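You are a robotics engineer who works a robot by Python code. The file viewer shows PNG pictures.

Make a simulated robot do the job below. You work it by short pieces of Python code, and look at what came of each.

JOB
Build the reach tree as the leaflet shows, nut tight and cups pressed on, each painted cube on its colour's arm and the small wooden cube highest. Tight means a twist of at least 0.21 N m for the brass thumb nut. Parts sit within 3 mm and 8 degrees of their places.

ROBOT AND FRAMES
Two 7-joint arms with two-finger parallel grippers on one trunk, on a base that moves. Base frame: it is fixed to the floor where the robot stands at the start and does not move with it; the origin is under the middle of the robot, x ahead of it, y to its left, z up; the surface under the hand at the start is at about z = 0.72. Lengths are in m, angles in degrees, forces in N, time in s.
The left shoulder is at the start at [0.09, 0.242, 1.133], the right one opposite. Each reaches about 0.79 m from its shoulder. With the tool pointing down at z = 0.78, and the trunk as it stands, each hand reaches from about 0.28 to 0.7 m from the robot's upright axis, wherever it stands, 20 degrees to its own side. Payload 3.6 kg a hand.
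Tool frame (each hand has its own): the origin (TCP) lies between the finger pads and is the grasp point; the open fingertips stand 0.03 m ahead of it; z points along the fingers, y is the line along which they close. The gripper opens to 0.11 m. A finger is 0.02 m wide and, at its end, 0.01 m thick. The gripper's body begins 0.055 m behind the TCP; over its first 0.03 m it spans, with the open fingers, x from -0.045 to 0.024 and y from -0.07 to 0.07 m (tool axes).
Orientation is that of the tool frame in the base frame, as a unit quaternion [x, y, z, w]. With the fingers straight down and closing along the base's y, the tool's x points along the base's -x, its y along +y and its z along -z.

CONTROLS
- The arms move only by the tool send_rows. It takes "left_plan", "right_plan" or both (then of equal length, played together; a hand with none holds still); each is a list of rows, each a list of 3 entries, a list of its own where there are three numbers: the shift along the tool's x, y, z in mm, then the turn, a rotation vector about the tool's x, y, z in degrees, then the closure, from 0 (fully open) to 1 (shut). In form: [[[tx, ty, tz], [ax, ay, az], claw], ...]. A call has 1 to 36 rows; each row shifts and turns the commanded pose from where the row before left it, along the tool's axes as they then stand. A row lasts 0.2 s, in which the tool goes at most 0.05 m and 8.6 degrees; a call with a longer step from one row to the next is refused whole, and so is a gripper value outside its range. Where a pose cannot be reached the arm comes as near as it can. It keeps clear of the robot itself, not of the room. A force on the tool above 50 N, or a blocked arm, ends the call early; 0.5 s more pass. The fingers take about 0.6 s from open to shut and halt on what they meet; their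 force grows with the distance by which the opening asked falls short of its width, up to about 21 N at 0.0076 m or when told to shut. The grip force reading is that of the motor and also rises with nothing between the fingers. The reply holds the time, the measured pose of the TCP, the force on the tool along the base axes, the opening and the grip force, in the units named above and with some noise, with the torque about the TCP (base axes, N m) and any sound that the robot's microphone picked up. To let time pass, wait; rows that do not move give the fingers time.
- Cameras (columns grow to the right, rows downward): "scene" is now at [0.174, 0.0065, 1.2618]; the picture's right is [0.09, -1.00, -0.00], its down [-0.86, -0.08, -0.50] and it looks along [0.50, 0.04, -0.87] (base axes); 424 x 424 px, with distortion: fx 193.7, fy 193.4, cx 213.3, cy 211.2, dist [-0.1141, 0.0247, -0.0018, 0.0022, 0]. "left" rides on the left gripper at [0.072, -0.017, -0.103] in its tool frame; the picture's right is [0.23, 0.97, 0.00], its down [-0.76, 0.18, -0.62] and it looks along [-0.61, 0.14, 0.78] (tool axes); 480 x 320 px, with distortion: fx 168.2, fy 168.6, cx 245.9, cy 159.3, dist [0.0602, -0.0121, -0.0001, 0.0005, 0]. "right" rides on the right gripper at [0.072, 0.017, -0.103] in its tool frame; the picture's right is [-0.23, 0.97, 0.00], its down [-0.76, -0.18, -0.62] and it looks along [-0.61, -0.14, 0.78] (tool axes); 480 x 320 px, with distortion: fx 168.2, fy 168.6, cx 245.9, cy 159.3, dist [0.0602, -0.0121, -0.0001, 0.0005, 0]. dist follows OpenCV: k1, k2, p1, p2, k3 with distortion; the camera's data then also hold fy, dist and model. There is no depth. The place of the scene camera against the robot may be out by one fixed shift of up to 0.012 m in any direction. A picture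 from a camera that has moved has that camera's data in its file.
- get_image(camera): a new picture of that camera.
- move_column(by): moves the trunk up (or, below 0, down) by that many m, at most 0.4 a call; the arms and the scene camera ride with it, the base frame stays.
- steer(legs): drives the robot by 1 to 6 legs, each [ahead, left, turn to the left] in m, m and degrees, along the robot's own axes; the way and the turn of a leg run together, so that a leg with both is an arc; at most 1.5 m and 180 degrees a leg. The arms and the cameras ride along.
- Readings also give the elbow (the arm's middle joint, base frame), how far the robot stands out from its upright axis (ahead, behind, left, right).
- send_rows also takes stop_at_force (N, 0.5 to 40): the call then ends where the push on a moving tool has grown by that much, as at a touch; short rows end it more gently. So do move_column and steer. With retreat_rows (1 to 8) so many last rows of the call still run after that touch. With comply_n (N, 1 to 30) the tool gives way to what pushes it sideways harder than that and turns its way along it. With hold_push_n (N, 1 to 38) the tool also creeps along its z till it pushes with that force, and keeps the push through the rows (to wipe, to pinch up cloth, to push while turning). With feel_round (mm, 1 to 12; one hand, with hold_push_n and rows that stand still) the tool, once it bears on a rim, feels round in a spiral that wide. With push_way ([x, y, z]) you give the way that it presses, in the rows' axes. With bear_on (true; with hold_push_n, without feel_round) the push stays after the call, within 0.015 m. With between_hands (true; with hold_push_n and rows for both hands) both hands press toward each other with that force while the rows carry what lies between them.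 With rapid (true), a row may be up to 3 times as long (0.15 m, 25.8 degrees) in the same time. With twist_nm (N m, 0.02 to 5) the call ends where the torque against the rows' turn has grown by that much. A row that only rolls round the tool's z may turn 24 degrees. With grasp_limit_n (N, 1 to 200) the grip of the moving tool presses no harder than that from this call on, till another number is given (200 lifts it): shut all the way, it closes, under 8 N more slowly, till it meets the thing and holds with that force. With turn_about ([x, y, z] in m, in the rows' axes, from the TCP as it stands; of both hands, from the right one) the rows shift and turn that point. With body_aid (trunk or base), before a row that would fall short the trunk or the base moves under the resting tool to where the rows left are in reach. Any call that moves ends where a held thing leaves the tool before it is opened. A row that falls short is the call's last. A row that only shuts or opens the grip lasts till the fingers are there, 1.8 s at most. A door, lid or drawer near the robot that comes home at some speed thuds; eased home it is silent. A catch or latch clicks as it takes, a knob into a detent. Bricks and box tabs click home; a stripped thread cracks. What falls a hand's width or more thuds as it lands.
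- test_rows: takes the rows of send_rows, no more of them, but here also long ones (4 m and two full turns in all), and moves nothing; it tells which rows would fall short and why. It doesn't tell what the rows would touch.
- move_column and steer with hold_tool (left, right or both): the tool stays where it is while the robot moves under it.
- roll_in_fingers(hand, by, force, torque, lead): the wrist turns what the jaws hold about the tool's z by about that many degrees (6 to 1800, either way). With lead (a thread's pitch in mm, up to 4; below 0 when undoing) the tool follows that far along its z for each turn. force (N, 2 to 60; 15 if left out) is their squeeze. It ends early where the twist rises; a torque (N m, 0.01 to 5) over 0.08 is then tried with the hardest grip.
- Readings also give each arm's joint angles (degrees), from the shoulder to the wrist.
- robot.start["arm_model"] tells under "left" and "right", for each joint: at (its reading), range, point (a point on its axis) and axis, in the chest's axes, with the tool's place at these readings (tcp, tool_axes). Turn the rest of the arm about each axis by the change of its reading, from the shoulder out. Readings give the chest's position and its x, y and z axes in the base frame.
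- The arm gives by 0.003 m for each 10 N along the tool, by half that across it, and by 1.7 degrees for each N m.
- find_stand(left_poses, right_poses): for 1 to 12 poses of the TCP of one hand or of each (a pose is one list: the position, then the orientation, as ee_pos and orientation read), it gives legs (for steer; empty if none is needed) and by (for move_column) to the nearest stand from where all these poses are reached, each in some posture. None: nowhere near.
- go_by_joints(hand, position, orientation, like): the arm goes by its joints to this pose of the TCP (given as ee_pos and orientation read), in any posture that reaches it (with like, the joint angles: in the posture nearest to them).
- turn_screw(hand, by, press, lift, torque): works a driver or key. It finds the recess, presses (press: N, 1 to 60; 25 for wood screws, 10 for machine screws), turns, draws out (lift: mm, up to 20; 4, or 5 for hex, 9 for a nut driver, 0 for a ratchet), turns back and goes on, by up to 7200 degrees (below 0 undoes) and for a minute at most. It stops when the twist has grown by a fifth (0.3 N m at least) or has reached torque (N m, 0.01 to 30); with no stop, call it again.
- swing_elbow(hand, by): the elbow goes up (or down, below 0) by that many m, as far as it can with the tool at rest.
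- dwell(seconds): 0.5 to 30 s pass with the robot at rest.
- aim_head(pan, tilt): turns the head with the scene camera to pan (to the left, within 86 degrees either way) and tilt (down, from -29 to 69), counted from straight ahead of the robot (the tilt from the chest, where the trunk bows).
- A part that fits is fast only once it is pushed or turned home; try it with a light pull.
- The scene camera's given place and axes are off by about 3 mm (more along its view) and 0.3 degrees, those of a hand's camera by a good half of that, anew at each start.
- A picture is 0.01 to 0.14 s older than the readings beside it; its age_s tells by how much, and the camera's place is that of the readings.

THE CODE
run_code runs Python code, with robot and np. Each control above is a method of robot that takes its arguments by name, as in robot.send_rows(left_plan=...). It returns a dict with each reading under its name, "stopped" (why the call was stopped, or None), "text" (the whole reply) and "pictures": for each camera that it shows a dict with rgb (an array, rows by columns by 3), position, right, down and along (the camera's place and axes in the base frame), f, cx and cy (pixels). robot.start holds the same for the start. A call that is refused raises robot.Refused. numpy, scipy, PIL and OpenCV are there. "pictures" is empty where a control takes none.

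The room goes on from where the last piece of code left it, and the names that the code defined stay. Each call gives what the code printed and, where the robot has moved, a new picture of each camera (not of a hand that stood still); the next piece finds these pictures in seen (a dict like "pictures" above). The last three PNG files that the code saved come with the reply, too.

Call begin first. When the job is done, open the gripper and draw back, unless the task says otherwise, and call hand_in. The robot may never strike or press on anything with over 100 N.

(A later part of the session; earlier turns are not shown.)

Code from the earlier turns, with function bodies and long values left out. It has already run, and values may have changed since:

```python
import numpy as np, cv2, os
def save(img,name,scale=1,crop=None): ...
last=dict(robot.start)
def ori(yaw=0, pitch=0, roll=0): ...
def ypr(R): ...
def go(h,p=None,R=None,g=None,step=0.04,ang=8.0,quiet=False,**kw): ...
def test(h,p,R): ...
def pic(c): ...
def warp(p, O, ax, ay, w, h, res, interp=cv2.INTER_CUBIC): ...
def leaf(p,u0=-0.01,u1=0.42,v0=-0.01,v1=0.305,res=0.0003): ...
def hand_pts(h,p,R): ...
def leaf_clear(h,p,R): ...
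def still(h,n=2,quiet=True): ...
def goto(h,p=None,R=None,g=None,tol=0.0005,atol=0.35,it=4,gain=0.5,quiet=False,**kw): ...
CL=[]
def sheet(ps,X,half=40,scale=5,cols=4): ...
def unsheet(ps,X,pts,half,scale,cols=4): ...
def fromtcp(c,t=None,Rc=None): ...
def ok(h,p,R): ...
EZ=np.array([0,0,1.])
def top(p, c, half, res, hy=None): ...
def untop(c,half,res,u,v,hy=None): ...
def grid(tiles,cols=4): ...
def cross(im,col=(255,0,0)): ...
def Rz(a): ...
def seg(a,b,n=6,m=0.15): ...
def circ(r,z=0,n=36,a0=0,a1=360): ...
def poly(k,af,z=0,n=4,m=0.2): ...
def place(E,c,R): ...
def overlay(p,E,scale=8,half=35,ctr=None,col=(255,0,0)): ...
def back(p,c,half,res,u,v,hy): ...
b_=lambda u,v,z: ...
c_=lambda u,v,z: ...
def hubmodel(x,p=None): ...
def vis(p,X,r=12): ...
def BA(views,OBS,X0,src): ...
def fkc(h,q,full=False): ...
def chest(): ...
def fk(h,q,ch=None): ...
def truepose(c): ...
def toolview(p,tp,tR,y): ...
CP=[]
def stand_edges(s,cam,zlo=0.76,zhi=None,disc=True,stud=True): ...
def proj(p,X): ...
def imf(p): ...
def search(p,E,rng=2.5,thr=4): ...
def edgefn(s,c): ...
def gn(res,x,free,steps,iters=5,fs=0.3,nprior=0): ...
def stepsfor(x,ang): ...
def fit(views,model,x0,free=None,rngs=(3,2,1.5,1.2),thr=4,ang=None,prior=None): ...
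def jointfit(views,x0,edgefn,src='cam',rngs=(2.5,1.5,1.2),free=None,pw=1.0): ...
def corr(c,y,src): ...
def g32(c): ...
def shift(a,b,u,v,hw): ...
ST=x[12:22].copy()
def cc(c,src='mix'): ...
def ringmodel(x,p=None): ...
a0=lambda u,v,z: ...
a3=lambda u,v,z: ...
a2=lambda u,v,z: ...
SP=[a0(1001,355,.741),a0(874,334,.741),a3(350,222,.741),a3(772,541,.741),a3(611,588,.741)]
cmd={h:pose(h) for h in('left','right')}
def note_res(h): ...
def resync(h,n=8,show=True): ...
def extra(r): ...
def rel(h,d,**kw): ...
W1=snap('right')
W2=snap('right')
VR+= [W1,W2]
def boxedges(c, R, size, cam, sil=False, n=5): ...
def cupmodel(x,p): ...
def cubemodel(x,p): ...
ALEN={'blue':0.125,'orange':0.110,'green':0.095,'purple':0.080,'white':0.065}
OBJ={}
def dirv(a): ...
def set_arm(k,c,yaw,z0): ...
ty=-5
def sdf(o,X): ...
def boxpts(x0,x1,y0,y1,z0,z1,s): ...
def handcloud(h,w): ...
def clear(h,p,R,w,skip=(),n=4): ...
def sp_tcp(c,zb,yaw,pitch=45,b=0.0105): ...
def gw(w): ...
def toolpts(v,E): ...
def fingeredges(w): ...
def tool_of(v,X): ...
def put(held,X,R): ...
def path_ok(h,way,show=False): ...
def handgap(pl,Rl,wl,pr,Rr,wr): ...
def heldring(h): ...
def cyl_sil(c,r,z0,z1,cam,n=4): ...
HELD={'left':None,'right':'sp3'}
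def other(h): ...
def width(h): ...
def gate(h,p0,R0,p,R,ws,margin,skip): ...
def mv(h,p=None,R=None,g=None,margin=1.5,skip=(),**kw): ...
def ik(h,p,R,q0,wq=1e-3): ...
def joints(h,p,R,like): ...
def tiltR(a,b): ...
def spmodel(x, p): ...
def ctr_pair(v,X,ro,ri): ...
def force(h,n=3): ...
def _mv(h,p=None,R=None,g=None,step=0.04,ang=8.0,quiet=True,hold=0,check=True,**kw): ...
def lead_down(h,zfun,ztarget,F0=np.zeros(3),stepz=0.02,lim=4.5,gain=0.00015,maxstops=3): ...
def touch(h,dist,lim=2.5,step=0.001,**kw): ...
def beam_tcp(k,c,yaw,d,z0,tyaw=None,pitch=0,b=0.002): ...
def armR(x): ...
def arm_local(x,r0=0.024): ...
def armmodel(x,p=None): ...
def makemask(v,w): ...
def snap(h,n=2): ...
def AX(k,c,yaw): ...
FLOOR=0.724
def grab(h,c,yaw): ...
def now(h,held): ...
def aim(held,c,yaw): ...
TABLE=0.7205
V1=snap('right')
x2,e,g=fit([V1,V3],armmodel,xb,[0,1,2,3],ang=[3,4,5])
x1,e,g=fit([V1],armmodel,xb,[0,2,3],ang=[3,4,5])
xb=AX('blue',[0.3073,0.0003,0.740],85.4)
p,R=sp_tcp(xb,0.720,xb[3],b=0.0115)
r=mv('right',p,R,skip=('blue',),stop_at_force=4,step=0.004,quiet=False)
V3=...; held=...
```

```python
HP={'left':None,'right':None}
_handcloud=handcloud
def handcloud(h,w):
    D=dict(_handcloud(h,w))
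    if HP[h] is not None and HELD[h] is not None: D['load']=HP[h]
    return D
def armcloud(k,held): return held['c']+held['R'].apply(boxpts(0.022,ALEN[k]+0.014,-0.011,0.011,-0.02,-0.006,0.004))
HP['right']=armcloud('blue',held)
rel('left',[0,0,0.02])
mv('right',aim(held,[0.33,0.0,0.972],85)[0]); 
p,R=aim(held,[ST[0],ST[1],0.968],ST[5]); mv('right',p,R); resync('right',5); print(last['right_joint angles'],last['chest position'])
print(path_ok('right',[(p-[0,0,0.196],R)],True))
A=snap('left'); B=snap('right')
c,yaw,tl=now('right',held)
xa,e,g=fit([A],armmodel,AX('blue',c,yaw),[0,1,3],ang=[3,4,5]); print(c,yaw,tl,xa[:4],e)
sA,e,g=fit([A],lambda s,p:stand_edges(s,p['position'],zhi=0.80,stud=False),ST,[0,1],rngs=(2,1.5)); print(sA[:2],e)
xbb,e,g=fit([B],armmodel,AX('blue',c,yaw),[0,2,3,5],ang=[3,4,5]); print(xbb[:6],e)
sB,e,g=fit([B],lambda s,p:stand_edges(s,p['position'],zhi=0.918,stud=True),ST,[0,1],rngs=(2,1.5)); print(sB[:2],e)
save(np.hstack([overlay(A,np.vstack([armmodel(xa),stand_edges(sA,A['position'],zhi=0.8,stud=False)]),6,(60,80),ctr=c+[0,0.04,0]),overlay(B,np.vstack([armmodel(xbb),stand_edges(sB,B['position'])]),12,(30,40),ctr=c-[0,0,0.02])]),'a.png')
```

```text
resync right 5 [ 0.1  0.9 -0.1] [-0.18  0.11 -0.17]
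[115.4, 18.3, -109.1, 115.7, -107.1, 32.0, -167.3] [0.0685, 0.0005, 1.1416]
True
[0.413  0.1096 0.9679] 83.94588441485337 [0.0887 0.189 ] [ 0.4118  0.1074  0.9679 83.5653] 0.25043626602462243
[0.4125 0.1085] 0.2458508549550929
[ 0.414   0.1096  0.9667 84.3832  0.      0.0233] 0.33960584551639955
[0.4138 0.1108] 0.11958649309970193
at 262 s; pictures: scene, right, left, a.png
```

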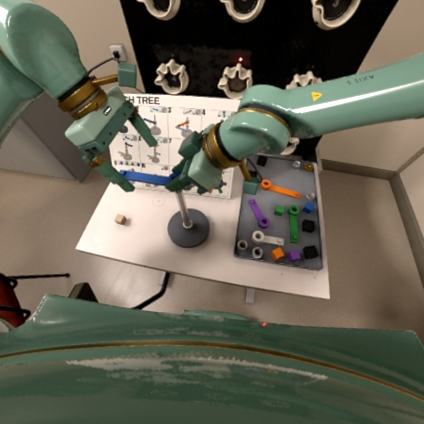

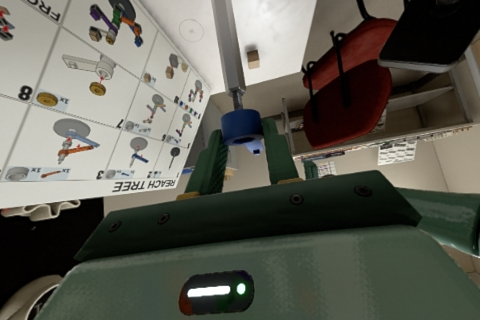

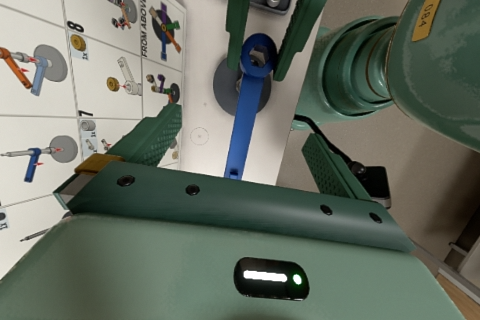

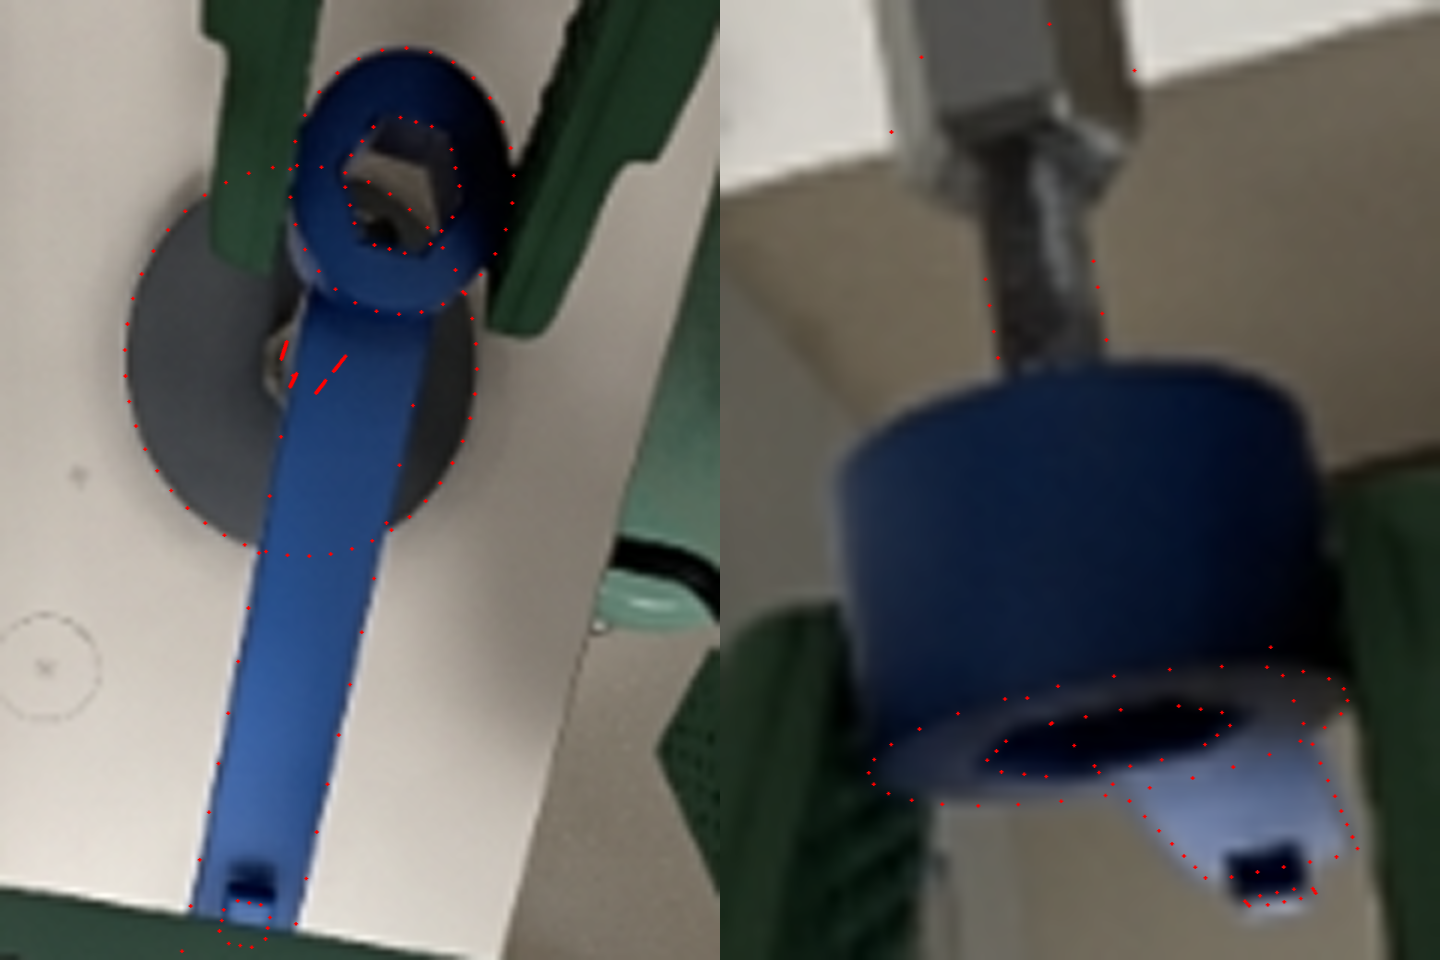

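```python
def hub_check(A,B,k,c,yaw,show=True):
    xa,e1,g=fit([A],armmodel,AX(k,c+[-0.001,-0.001,0],yaw),[0,1,3],ang=[3,4,5])
    xs,e2,g=fit([A],lambda x,p:place(circ(x[3],0,14),x[:3],0),[xa[0],xa[1],0.940,0.0028],[0,1],rngs=(2.5,2,1.5))
    sA,e3,g=fit([A],lambda s,p:stand_edges(s,p['position'],zhi=0.80,stud=False)[:48],ST,[0,1],rngs=(2,1.5))
    print('left: hub',xa[:4],round(e1,2),'stud-hub',np.round((xs[:2]-xa[:2])*1000,1),round(e2,2),'disc-hub',np.round((sA[:2]-xa[:2])*1000,1),round(e3,2))
    t=[overlay(A,np.vstack([armmodel(xa),place(circ(xs[3],0,14),xs[:3],0)]),12,30,ctr=c)]
    if B is not None:
        d=B['position']-c; d[2]=0; d/=np.linalg.norm(d); n=np.array([-d[1],d[0],0])
        f=lambda x,p:cyl_sil(c+n*x[0],0.017,c[2]-0.0185,c[2]-0.014,p['position'],5)
        u,e1,g=fit([B],f,[0.0],rngs=(2.5,1.5),ang=[])
        f2=lambda x,p:stand_edges(np.r_[ST[:2]+n[:2]*x[0],ST[2:]],p['position'],zlo=0.86,zhi=0.915,disc=False,stud=False)
        u2,e2,g=fit([B],f2,[0.0],rngs=(2.5,1.5),ang=[])
        print('right: post-hub along',np.round(n[:2],2),round(((ST[:2]-c[:2])@n[:2]+u2[0]-u[0])*1000,1),round(e1,2),round(e2,2))
        t.append(overlay(B,np.vstack([f(u,B),f2(u2,B)]),12,30,ctr=c-[0,0,0.018]))
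    save(np.hstack(t),'a.png')
r=rel('right',[0,0.0008,-0.0205],stop_at_force=3,step=0.005)
c,yaw,tl=now('right',held); print(c)
A=snap('left'); B=snap('right'); hub_check(A,B,'blue',c,yaw)
```

```text
[0.413  0.1104 0.9474]
left: hub [ 0.4123  0.1092  0.9474 83.5067] 0.21 stud-hub [-0.8 -1.3] 0.36 disc-hub [ 0.1 -0.6] 0.11
right: post-hub along [ 0.97 -0.24] -0.1 0.1 0.13
at 265 s; pictures: scene, right, a.png
```

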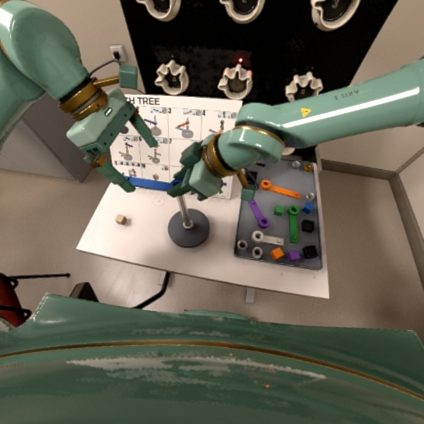

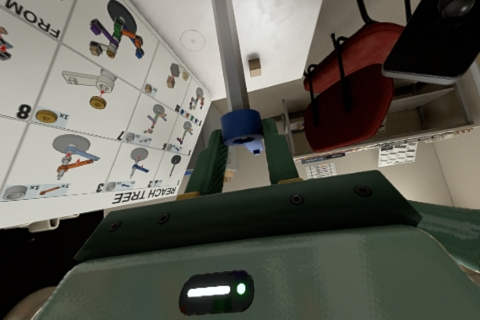

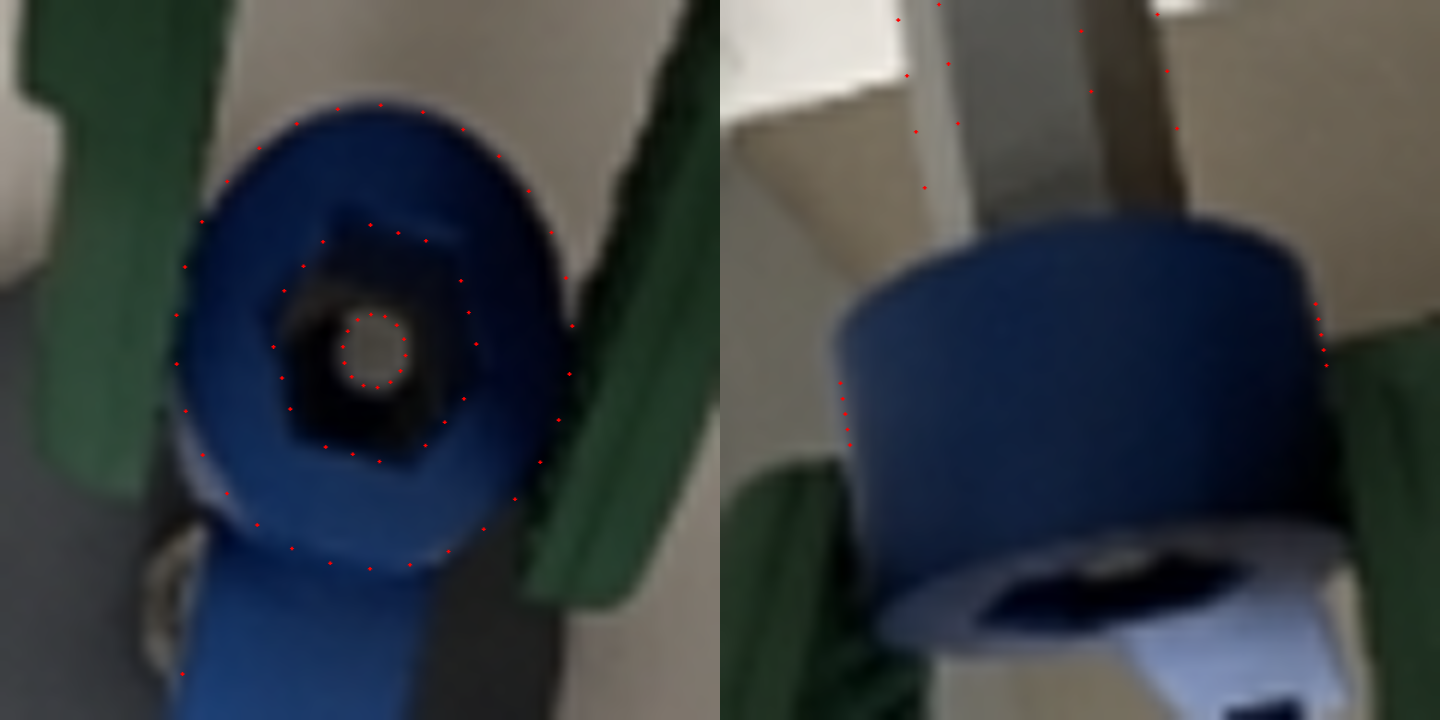

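```python
rel('right',[-0.0001,-0.0007,0]); F0,_=force('right',5); print('F0',F0)
zf=lambda:now('right',held)[0][2]
okk=lead_down('right',zf,0.930,F0,stepz=0.004,lim=3.5,maxstops=1)
print(okk)
if okk: okk=lead_down('right',zf,0.87,F0,stepz=0.02,lim=4.5)
B=snap('right'); save(B,'a.png',8,(190,70,300,170)); print(okk,last['right_joint angles'])
```

```text
F0 [-0.2  0.6 -1.1]
0.9434 [0.4 0.1 2.8] [0.06 0.   0.02]
right t 269.0 p [0.4117 0.0965 0.9554] yaw/tilt [83.9 45.   0.2] F [-2.5, 1.0, 2.8] T [0.03, 0.06, 0.05] w 0.0331 gf 21.3 stop stopped in row 2 (right hand): the force on the tool changed by as much as was asked; the commanded pose now lies on the row's line, as far along as the tool got
   err [0.3 0.8 0. ] [0.2 0.  0.1]
0.9426 [-0.7  1.3  2.9] [0.1  0.05 0.01]
False
False [113.2, 17.1, -112.5, 114.4, -111.2, 28.2, -163.9]
at 270 s; pictures: scene, right, a.png
```

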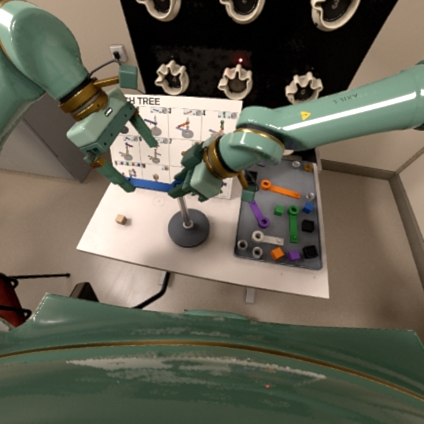

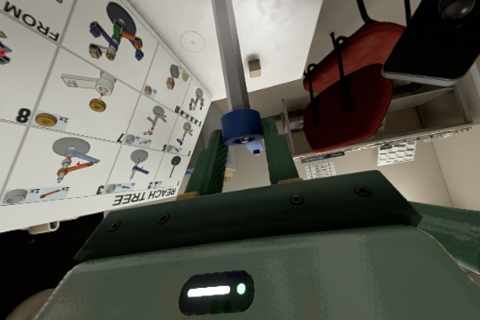

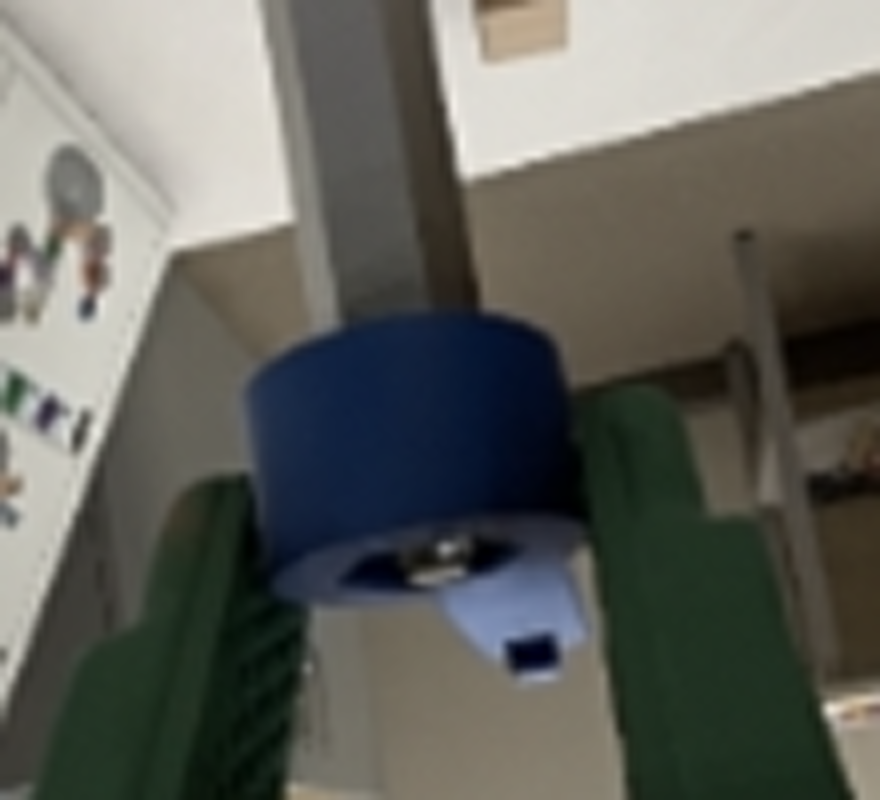

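```python
print(force('right',6))
A=snap('left',3); c,yaw,tl=now('right',held)
def hub_top_check(A,k,c,yaw,dz=0.0):
    xa,e1,g=fit([A],armmodel,AX(k,c+[-0.001,-0.001,0],yaw),[0,1,3],ang=[3,4,5])
    hm=lambda x,p:place(np.vstack([circ(x[4],0,36),poly(6,x[5],0,4,0.2)]),x[:3],x[3])
    xh,e2,g=fit([A],hm,[*xa[:4],0.017,0.0175],[0,1,4,5],rngs=(1.5,1.2),ang=[3],thr=2.5)
    xs,e3,g=fit([A],lambda x,p:place(circ(x[3],0,14),x[:3],0),[xa[0],xa[1],xa[2]+dz,0.003],[0,1,3],rngs=(2.5,2,1.5))
    print('hub',xh,round(e2,2),'stud-hub',np.round((xs[:2]-xh[:2])*1000,1),xs[3],round(e3,2))
    im=overlay(A,np.vstack([hm(xh,A),place(circ(xs[3],0,14),xs[:3],0)]),16,26,ctr=xa[:3]); save((255*(im/255.)**0.6).astype(np.uint8),'a.png')
    return xs[:2]-xh[:2]
d=hub_top_check(A,'blue',c,yaw,0.0005)
```

```text
(array([-1.4,  2.8,  2.6]), array([0.11, 0.03, 0.03]))
hub [ 0.4123  0.1084  0.9426 83.4551  0.017   0.0169] 0.2 stud-hub [-0.6  0.2] 0.003200821513825493 0.12
at 273 s; pictures: scene, a.png
```

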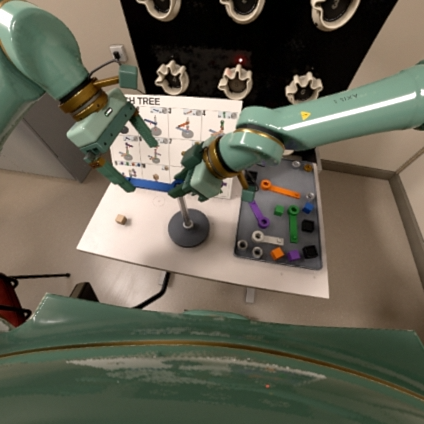

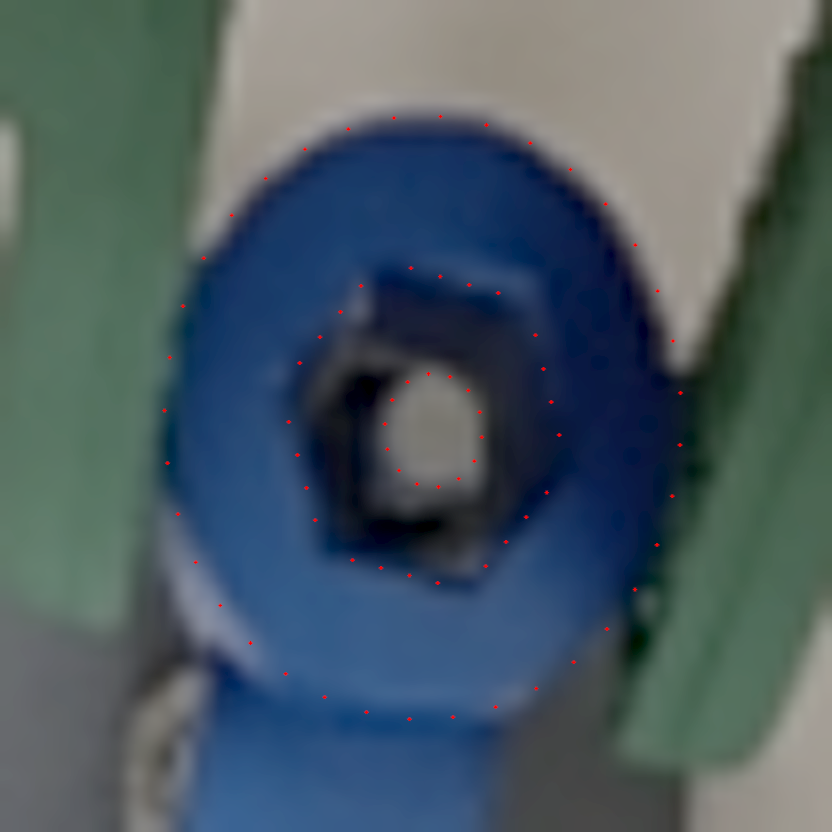

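```python
def seek(h,zfun,ztarget,F0,dz=0.001,fmax=3.0,gain=0.00015,n=25,**kw):
    for i in range(n):
        F,T=force(h,3); d=F-F0; print(round(zfun(),4),np.round(cmd[h][0][:2]*1000,1),np.round(d,1),T)
        if zfun()<=ztarget+1e-4 and d[2]<fmax: return True
        lat=np.clip(d[:2]*gain,-0.0005,0.0005) if np.linalg.norm(d[:2])>0.9 else np.zeros(2)
        z=-min(dz,max(0,zfun()-ztarget)) if d[2]<fmax*0.5 else (-0.0002 if d[2]<fmax else (0 if d[2]<2*fmax else 0.0004))
        rel(h,[*lat,z],margin=-5,**kw)
    return False
F0=np.array([-0.1,0.2,-0.7])
rel('right',[-0.0005,0.0006,0])
okk=seek('right',zf,0.934,F0,n=16); print(okk)
```

```text
0.9426 [410.9  96.3] [0.5 0.7 2.7] [ 0.08  0.   -0.03]
0.9424 [410.9  96.3] [1.6 0.1 2.4] [ 0.07 -0.01 -0.01]
0.9422 [411.2  96.3] [1.2 1.6 2. ] [ 0.06 -0.07  0.01]
0.942 [411.4  96.6] [-0.1  1.4  2. ] [ 0.   -0.01  0.  ]
0.9418 [411.3  96.8] [0.5 0.3 2.6] [ 0.03 -0.07  0.01]
0.9416 [411.3  96.8] [-0.8 -0.3  0.4] [-0.02  0.01  0.01]
0.9406 [411.3  96.8] [ 1.4 -0.4 -0.2] [-0.07 -0.03  0.03]
0.9396 [411.6  96.7] [1.  0.5 1. ] [-0.02 -0.03  0.  ]
0.9386 [411.7  96.8] [-0.4 -0.8 -0.6] [-0.04  0.    0.02]
0.9376 [411.7  96.8] [-2.4 -0.8  0.8] [-0.03  0.09  0.04]
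0.9366 [411.3  96.7] [-0.3  0.6  0.6] [-0.04  0.    0.  ]
0.9356 [411.3  96.7] [-0.2 -0.8  0.3] [-0.01  0.03  0.03]
0.9346 [411.3  96.7] [-1.6 -0.6  0.1] [-0.06  0.05 -0.02]
0.934 [411.1  96.6] [-0.5 -0.7 -0.8] [-0.08  0.06 -0.01]
True
at 288 s; pictures: scene, right
```

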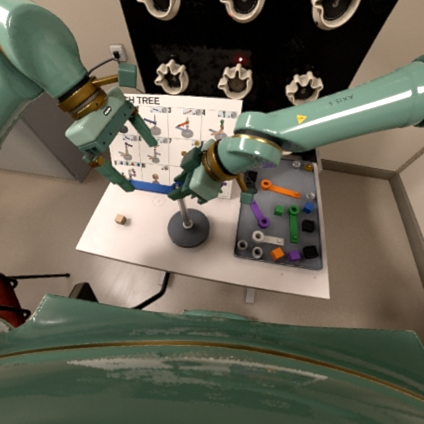

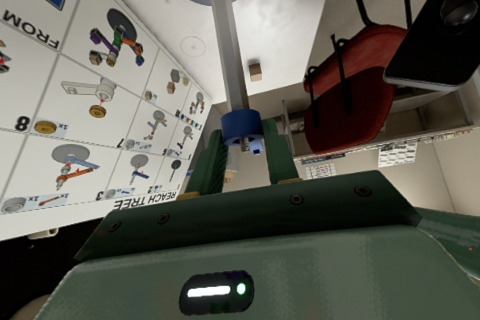

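```python
okk=lead_down('right',zf,0.780,F0,stepz=0.012,lim=5,maxstops=5)
print(okk,last['right_joint angles'])
B=snap('right'); save(B,'a.png',8,(190,70,300,170))
```

```text
0.922 [-1.8  0.3 -0.3] [0.   0.   0.06]
0.91 [ 1.   0.3 -0.4] [-0.05 -0.02 -0.02]
0.898 [1.6 0.8 0.5] [-0.01 -0.03  0.01]
0.886 [-0.8 -1.   0.6] [-0.05  0.02  0.04]
0.874 [ 0.3 -0.3 -0.1] [-0.03 -0.02 -0.03]
0.862 [-1.8 -0.4  0.2] [-0.05  0.02  0.02]
0.85 [-2.  -0.7 -0.4] [-0.03  0.05  0.  ]
0.838 [ 2.  -0.2  1.2] [ 0.   -0.04  0.01]
0.826 [1.9 0.4 0. ] [ 0.   -0.04  0.01]
0.814 [1.8 0.2 0.7] [-0.02 -0.04  0.  ]
0.802 [0.3 0.4 0.4] [0.   0.03 0.05]
0.79 [ 0.  -0.1  0.3] [ 0.01  0.   -0.01]
0.78 [-0.8 -0.8  0. ] [-0.03  0.04 -0.01]
True [91.1, 13.3, -118.8, 101.3, -136.7, 22.2, -155.4]
at 316 s; pictures: scene, right, a.png
```

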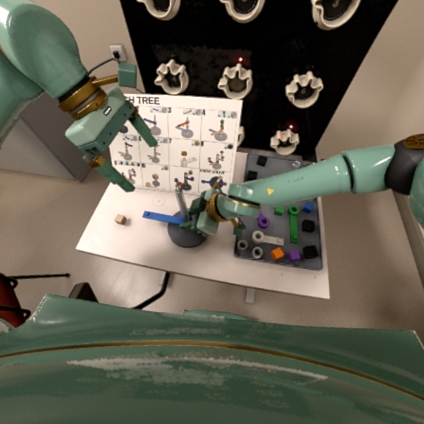

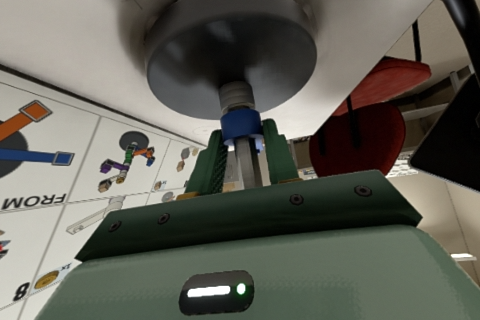

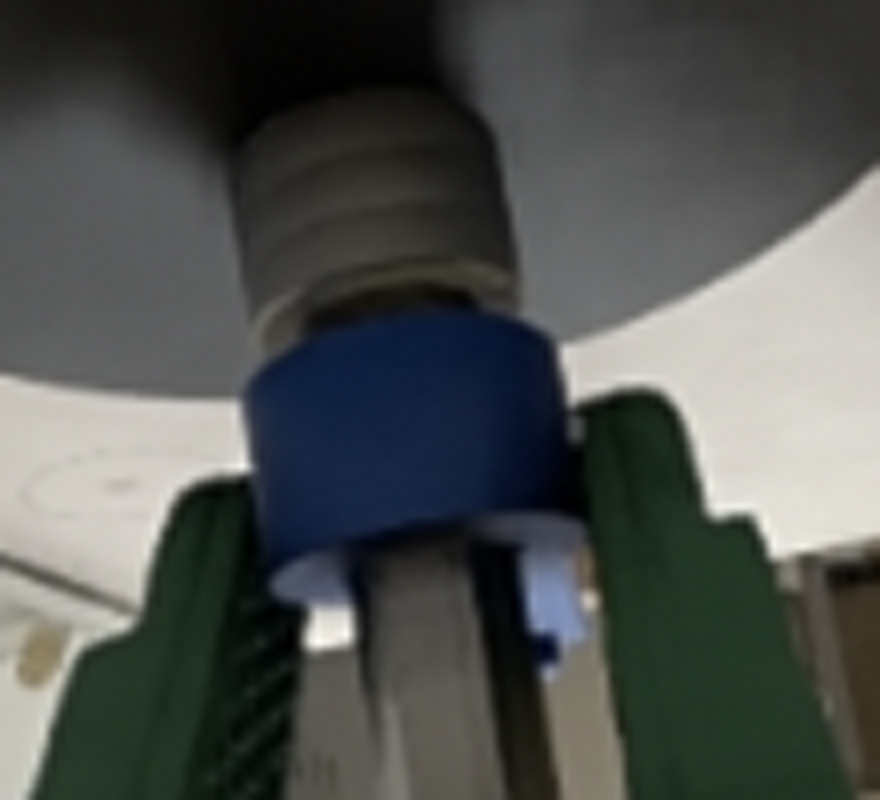

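```python
def seat(h,zfun,F0,maxd=0.012,fz=2.5,dz=0.001,**kw):
    z0=zfun()
    while z0-zfun()<maxd:
        rel(h,[0,0,-dz],margin=-10,**kw); F,T=force(h,3); d=F-F0; print(round(zfun(),4),np.round(d,1),end=' | ')
        if d[2]>fz: print(); return True
        if np.linalg.norm(d[:2])>1.5: rel(h,[*np.clip(d[:2]*0.00012,-0.0005,0.0005),0],margin=-10,**kw)
    print(); return False
rel('right',[0,0,-0.002])
if seat('right',zf,F0):
    mv('right',g=gw(0.05),hold=2,margin=-5,skip=('blue',)); HELD['right']=None; HP['right']=None
    set_arm('blue',ST,84,0.754)
    rel('right',-dirv(84)*0.04+[0,0,0.04],margin=-3); B=snap('right'); A=snap('left')
    xa,e,g=fit([A,B],armmodel,AX('blue',[ST[0],ST[1],0.774],84),[0,1,2,3,5],ang=[3,4,5]); print(xa[:6],e)
    save(np.hstack([overlay(A,armmodel(xa),8,45),overlay(B,armmodel(xa),8,45,ctr=xa[:3])]),'a.png')
```

```text
0.777 [-1.3  0.2 -0.3] | 0.776 [-0.6  0.5  0.7] | 0.775 [ 0.4 -0.8  0.8] | 0.774 [ 0.5 -0.1  2.5] | 0.773 [-0.5 -0.2  4.3] | 
[ 0.4127  0.1098  0.7747 84.8568  0.      1.8515] 0.2678132519507058
at 326 s; pictures: scene, right, a.png
```

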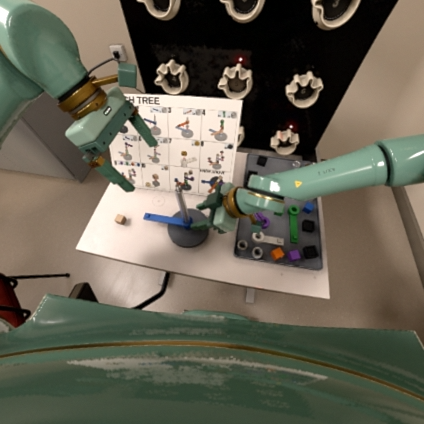

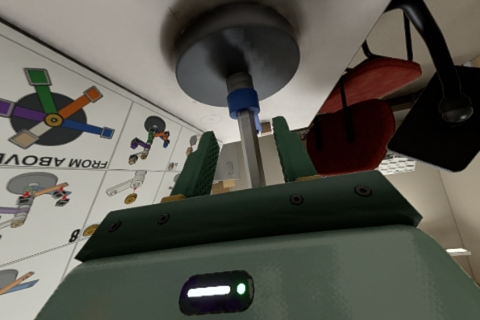

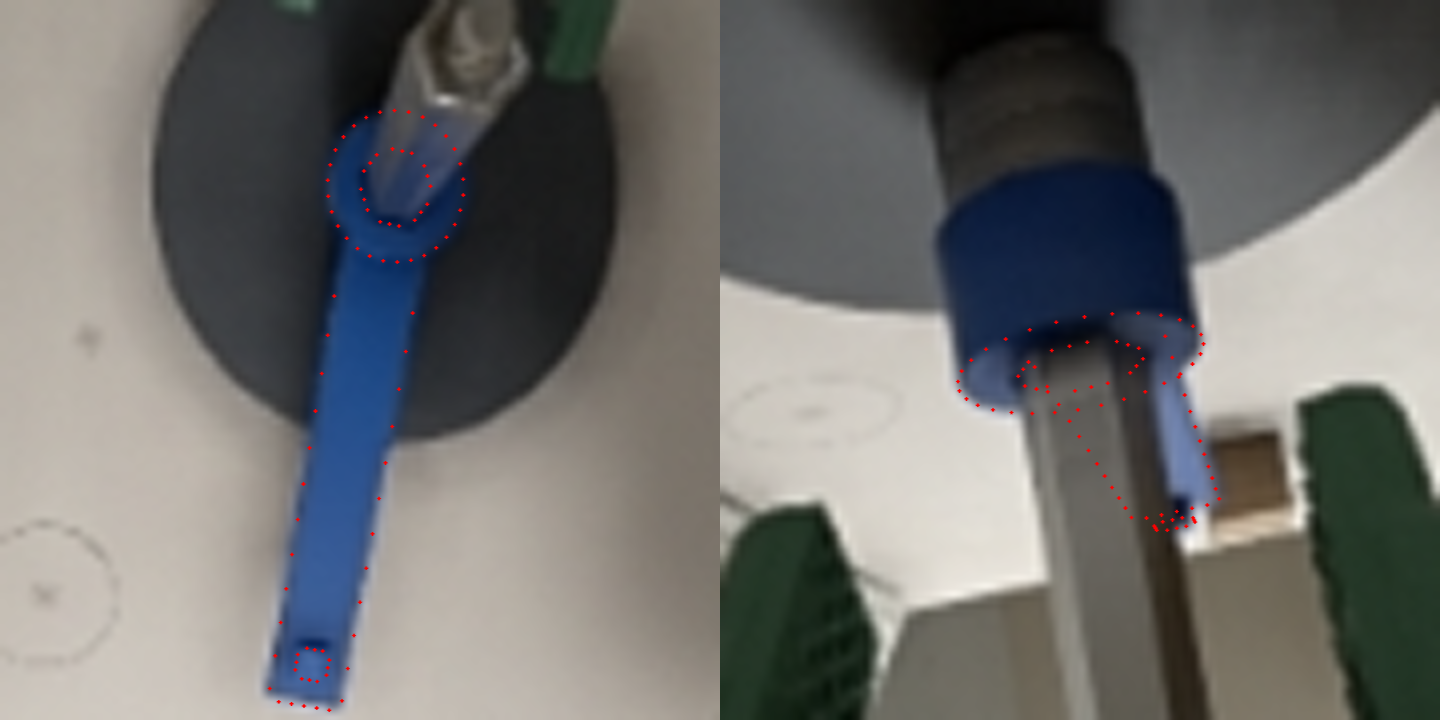

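```python
rel('right',[0,-0.02,0.06]); HX=[snap('right',3)]
for yaw in(70,100,120):
    p,R=sp_tcp(ST,0.90,yaw); mv('right',p-dirv(yaw)*0.035,R); HX.append(snap('right',3))
def hexyaw(v,zlo=0.80):
    f=lambda s,p:stand_edges(s,p['position'],zlo=zlo,zhi=0.915,disc=False,stud=False)
    s,e,g=fit([v],f,ST,[0,1],rngs=(2,1.5),ang=[5],prior=lambda s:(s[:2]-ST[:2])*300)
    s,e,g=fit([v],f,s,[0,1,5],rngs=(1.5,1.2,1.0),ang=[5],prior=lambda s:(s[:2]-ST[:2])*300,thr=3); return s,e,g
out=[]
for v in HX+[cc(c) for c in CP[:7]+CP[9:11]+CL[:7]]:
    s,e,g=hexyaw(v); out.append(s[5]); print(v['hand'],np.round(ypr(v['R0'])),np.round(s[5],1),round(e,2),round(g,2))
print(np.median(out),np.mean(out),np.std(out))
```

```text
right [84. 45.  0.] 83.7 0.12 0.57
right [70. 45.  0.] 85.6 0.24 0.67
right [100.  45.  -0.] 83.3 0.12 0.64
right [120.  45.  -0.] 84.2 0.12 0.46
right [ 0. -0.  0.] 83.0 0.22 0.67
right [-0. 40.  0.] 85.0 0.11 0.27
right [45. 45. -0.] 84.1 0.11 0.31
right [85. 45. -0.] 84.8 0.12 0.33
right [20. 20.  0.] 83.9 0.14 0.6
right [-45.  -0.   0.] 84.0 0.12 0.67
right [-90.  -0.  -0.] 84.1 0.18 0.62
right [180.  -0.  -0.] 85.4 0.22 0.65
right [-90.   0.  -0.] 86.0 0.23 0.61
left [-0. -0.  0.] 82.4 0.25 0.65
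left [-45.   0.   0.] 83.3 0.12 0.55
left [-90.   0.  -0.] 82.9 0.1 0.67
left [-90.  25.  -0.] 83.8 0.13 0.61
left [-40.  30.  -0.] 84.5 0.14 0.54
left [-0. 25.  0.] 84.0 0.13 0.57
left [45. -0. -0.] 84.4 0.2 0.56
84.0878933204364 84.12787349312448 0.896795821313709
at 334 s; pictures: scene, right
```

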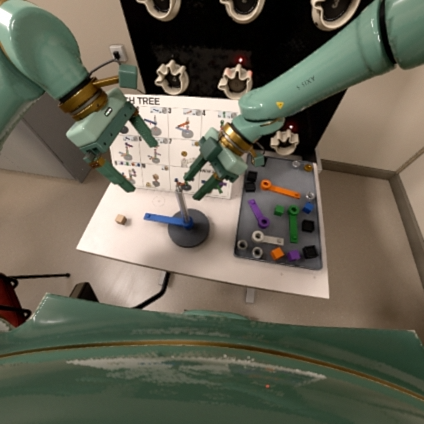

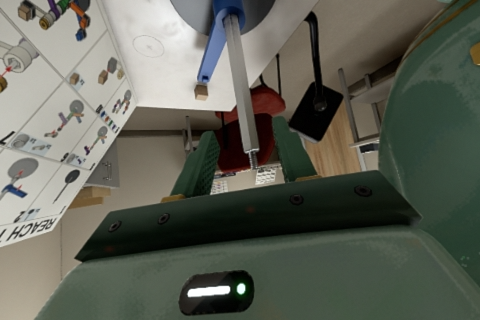

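```python
mv('right',[0.42,0.0,0.93],ori(84,45)); mv('right',[0.48,-0.1,0.92],ori(30,40)); mv('right',[0.62,-0.24,0.86],ori(-10,25)); mv('right',[0.70,-0.275,0.80],ori(-10,20),g=gw(0.08)); resync('right',4)
V1=snap('right',3)
def nutmodel(x,p):
    cam=p['position']-x[:3]; b=np.degrees(np.arctan2(cam[1],cam[0]))
    return place(np.vstack([circ(x[3],0,28),circ(x[5],0,12),circ(x[3],-x[4],11,b-60,b+60)]),x[:3],0)
vs=[V1,W1,W2,VR[2]]
NUT,e,g=fit(vs,nutmodel,[0.6971,-0.3035,0.736,0.016,0.012,0.004],rngs=(2.5,2,1.5,1.2),ang=[]); print(NUT,e)
x4,e,g=fit([V1],ringmodel,[*SP[4][:2],0.7418,0.0146,0.0102],[0,1],rngs=(3,2,1.5)); print(x4,e); SP[4]=x4
save(np.hstack([overlay(V1,nutmodel(NUT,V1),12,25),overlay(W2,nutmodel(NUT,W2),12,25)]),'a.png')
OBJ['nut']=[('c',NUT[:2],NUT[3],FLOOR,NUT[2])]; OBJ['sp4']=[('c',x4[:2],0.0148,FLOOR,0.742)]
for i,yaws in((4,(-30,-20,-10,0,10,20)),(0,(60,75,85,100)),(1,(60,85,100,120))):
  for yaw in yaws:
    p,R=sp_tcp(SP[i],FLOOR,yaw,b=0.012)
    print(i,yaw,clear('right',p,R,0.038,skip=('sp%d'%i,'floor','table'),n=2),path_ok('right',[(p+[0,0,0.06],R),(p,R)]))
```

```text
resync right 4 [ 1.4 -0.6  0.9] [ 0.23 -0.03  0.05]
[ 0.6965 -0.303   0.7388  0.0157  0.016   0.004 ] 0.2533445015715797
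[ 0.7058 -0.2559  0.7418  0.0146  0.0102] 0.26531366831535597
4 -30 [(1.1, 'fing', 'nut'), (7.1, 'fing', 'rim')] True
4 -20 [(2.2, 'fing', 'nut'), (10.1, 'fing', 'rim')] True
4 -10 [(2.8, 'fing', 'nut'), (13.4, 'fing', 'rim')] True
4 0 [(1.9, 'fing', 'nut'), (13.4, 'fing', 'rim')] True
4 10 [(1.1, 'fing', 'nut'), (10.1, 'fing', 'rim')] True
4 20 [(2.1, 'fing', 'nut'), (7.1, 'fing', 'rim')] True
0 60 [(-0.0, 'fing', 'white'), (0.4, 'fing', 'rim')] False
0 75 [(0.7, 'fing', 'rim'), (1.8, 'fing', 'white')] True
0 85 [(1.3, 'fing', 'rim'), (5.9, 'fing', 'white')] True
0 100 [(1.0, 'fing', 'rim'), (7.9, 'fing', 'sp1')] False
1 60 [(-1.9, 'fing', 'rim'), (-0.5, 'fing', 'white')] False
1 85 [(-1.9, 'fing', 'rim'), (1.9, 'fing', 'white')] True
1 100 [(-1.9, 'fing', 'rim'), (-0.0, 'fing', 'white')] False
1 120 [(-1.9, 'fing', 'rim'), (-1.0, 'fing', 'white')] False
at 341 s; pictures: scene, right, a.png
```

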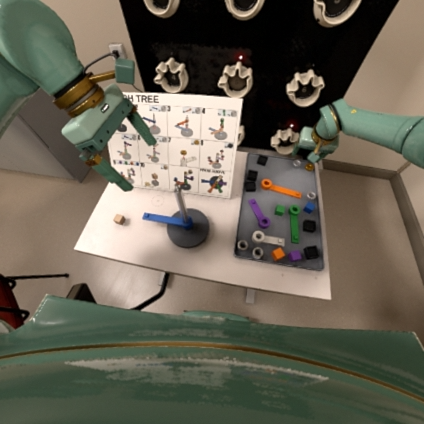

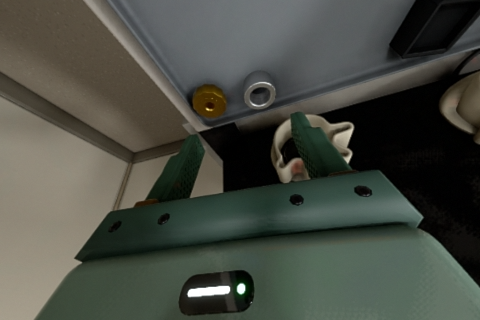

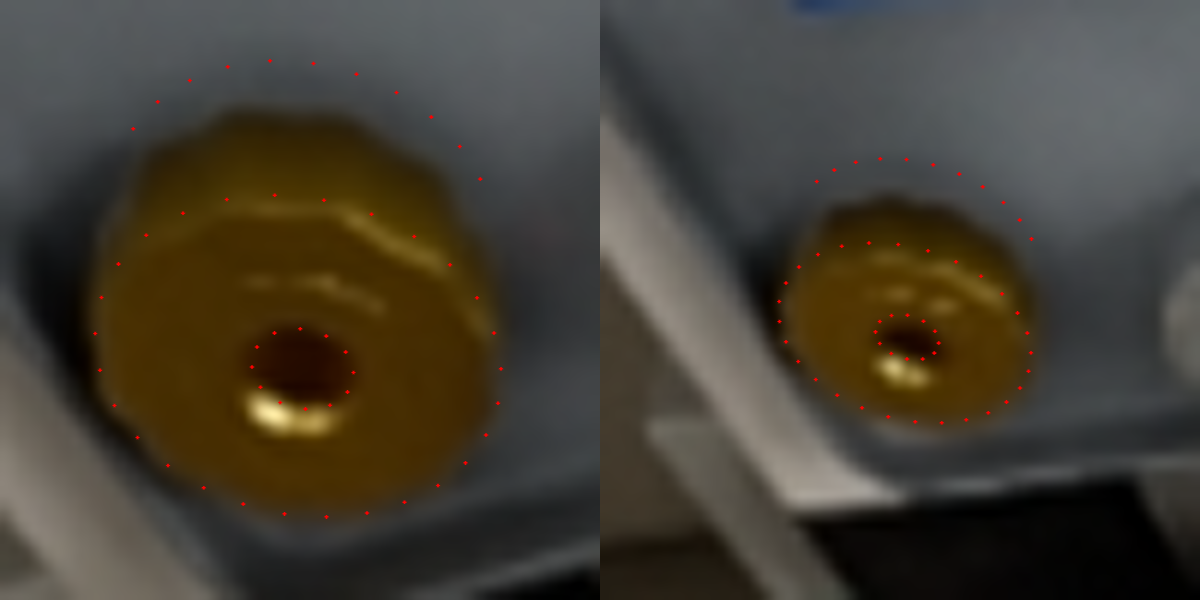

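```python
def lat_fit(v,model,x0,yaw,extra_free=()):
    # fit only sideways shift and height of a part seen nearly from the side
    n=dirv(yaw+90)
    f=lambda u,p:model(np.r_[np.array(x0[:3])+n*u[0]+EZ*u[1],x0[3:]],p)
    u,e,g=fit([v],f,[0.,0.],rngs=(3,2,1.5),ang=[]); return np.r_[np.array(x0[:3])+n*u[0]+EZ*u[1],x0[3:]],u,e
def rel_to_cmd(v,X):
    # a place seen in view v, restated in the frame in which I command that hand
    return v['cp']+v['cR'].apply(v['R0'].inv().apply(np.array(X[:3])-v['p0']))
def pick_spacer(i,yaw,w=0.038,b=0.012,bias=0.0):
    c=np.array([*SP[i][:2],0.7418]); key='sp%d'%i
    p,R=sp_tcp(c,FLOOR,yaw,b=b); mv('right',p+[0,0,0.028],R,g=gw(w),skip=(key,)); v=snap('right')
    x,u,e=lat_fit(v,spmodel,np.r_[c,0,0,0.0148,0.0102,0.0175],yaw); X=rel_to_cmd(v,x); n=dirv(yaw+90)
    print('lat',np.round(u*1000,1),e,np.round((X-c)*1000,1)); c=c+n*((X-c)@n)
    t=[overlay(v,spmodel(x,v),8,40)]
    p,R=sp_tcp(c+n*bias,FLOOR,yaw,b=b); mv('right',p+[0,0,0.016],R,skip=(key,)); r=mv('right',p,R,skip=(key,),stop_at_force=3.5,step=0.004,margin=0)
    if r['stopped']: save(t[0],'a.png'); return None
    mv('right',g=1.0,hold=2,skip=(key,),quiet=False,margin=0); HELD['right']=key; hd=grab('right',c+n*bias,yaw); v2=snap('right')
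    rel('right',[0,0,0.02],step=0.01,margin=0); rel('right',[0,0,0.04]); v3=snap('right')
    save(np.hstack(t+[cv2.resize(q['rgb'][90:170,220:270],None,fx=8,fy=8,interpolation=cv2.INTER_CUBIC) for q in(v2,v3)]),'a.png'); return hd
held=pick_spacer(4,-10,bias=0.0008)
```

```text
lat [0.1 0.9] 0.4168089509967388 [ 0.  -0.2  0.3]
right t 345.9 p [ 0.691  -0.2521  0.7568] yaw/tilt [-10.   44.8  -0.1] F [-0.3, -0.1, -0.4] T [0.01, 0.02, 0.03] w 0.028 gf 20.6 stop None
   err [-1.   0.8 -0.4] [-0.   0.2 -0.1]
at 349 s; pictures: scene, right, a.png
```

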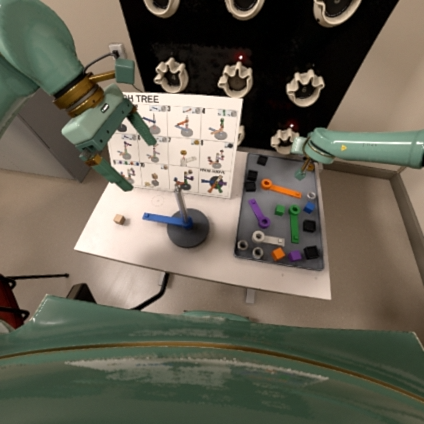

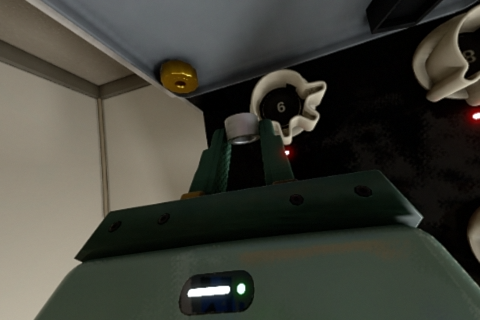

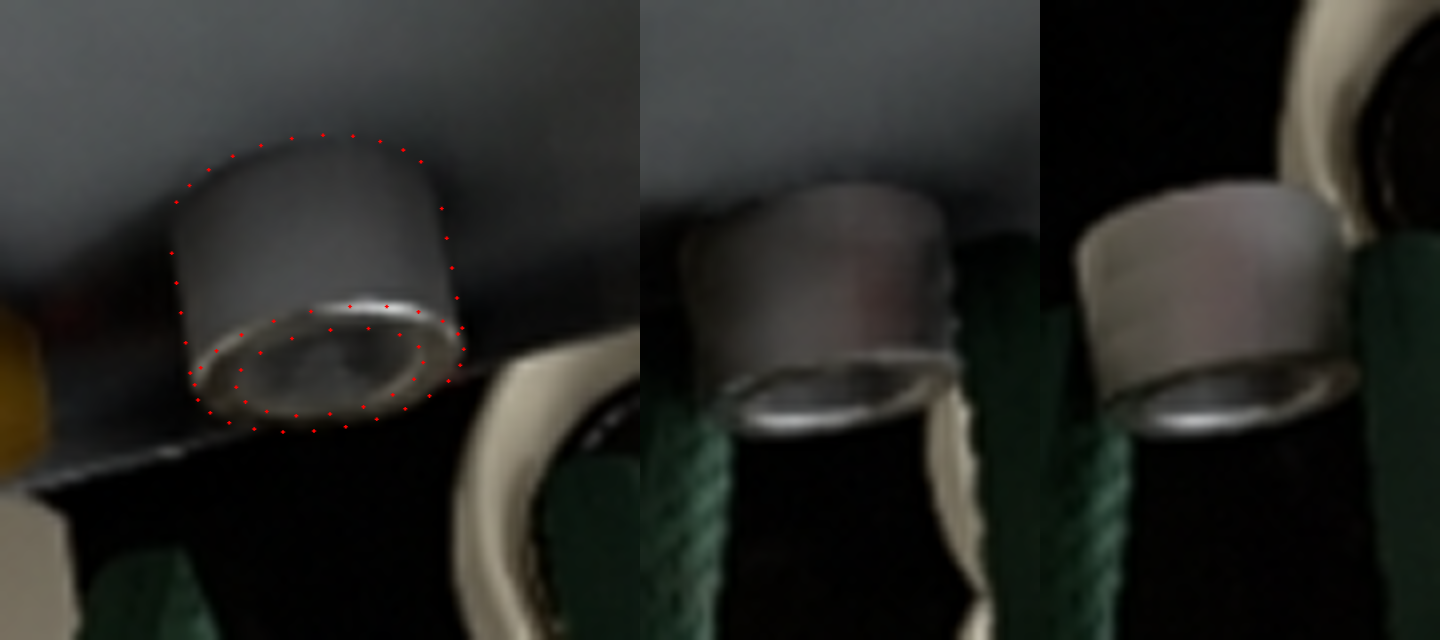

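```python
def to_post(held,yaw,ztop):
    rel('right',[-0.08,0,0.1]); mv('right',[0.48,-0.08,1.0],ori(30,45))
    p,R=aim(held,[ST[0],ST[1],0.970],yaw); mv('right',p,R); resync('right',4); mv('right',p,R)
    print(last['right_joint angles'],path_ok('right',[(p-[0,0,0.97-ztop],R)],True))
def ring_check(A,c):
    rm=lambda x,p:ringmodel(x)
    xr,e,g=fit([A],rm,[*(c+[-0.001,-0.001,0]),0.0143,0.0103],[0,1],rngs=(3,2,1.5),ang=[])
    xs,e2,g=fit([A],lambda x,p:place(circ(x[3],0,14),x[:3],0),[xr[0],xr[1],0.942,0.0031],[0,1],rngs=(2.5,2,1.5),ang=[])
    sA,e3,g=fit([A],lambda s,p:stand_edges(s,p['position'],zhi=0.80,stud=False)[:48],ST,[0,1],rngs=(2,1.5))
    print('ring',xr,round(e,2),'stud-ring',np.round((xs[:2]-xr[:2])*1000,1),round(e2,2),'disc-ring',np.round((sA[:2]-xr[:2])*1000,1))
    im=overlay(A,np.vstack([ringmodel(xr),place(circ(xs[3],0,14),xs[:3],0)]),14,26,ctr=xr[:3]); save((255*(im/255.)**0.7).astype(np.uint8),'a.png')
    return xs[:2]-xr[:2]
to_post(held,82,0.79)
r=rel('right',[0,0,-0.0245],stop_at_force=3,step=0.005); A=snap('left'); d=ring_check(A,now('right',held)[0])
```

```text
resync right 4 [-0.3  1.5 -0.5] [0.12 0.   0.01]
[129.1, 12.8, -121.3, 116.7, -105.0, 17.0, -151.2] True
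ring [0.4112 0.1098 0.9455 0.0143 0.0103] 0.37 stud-ring [ 0.6 -0.1] 0.92 disc-ring [ 1.  -1.2]
at 357 s; pictures: scene, right, a.png
```

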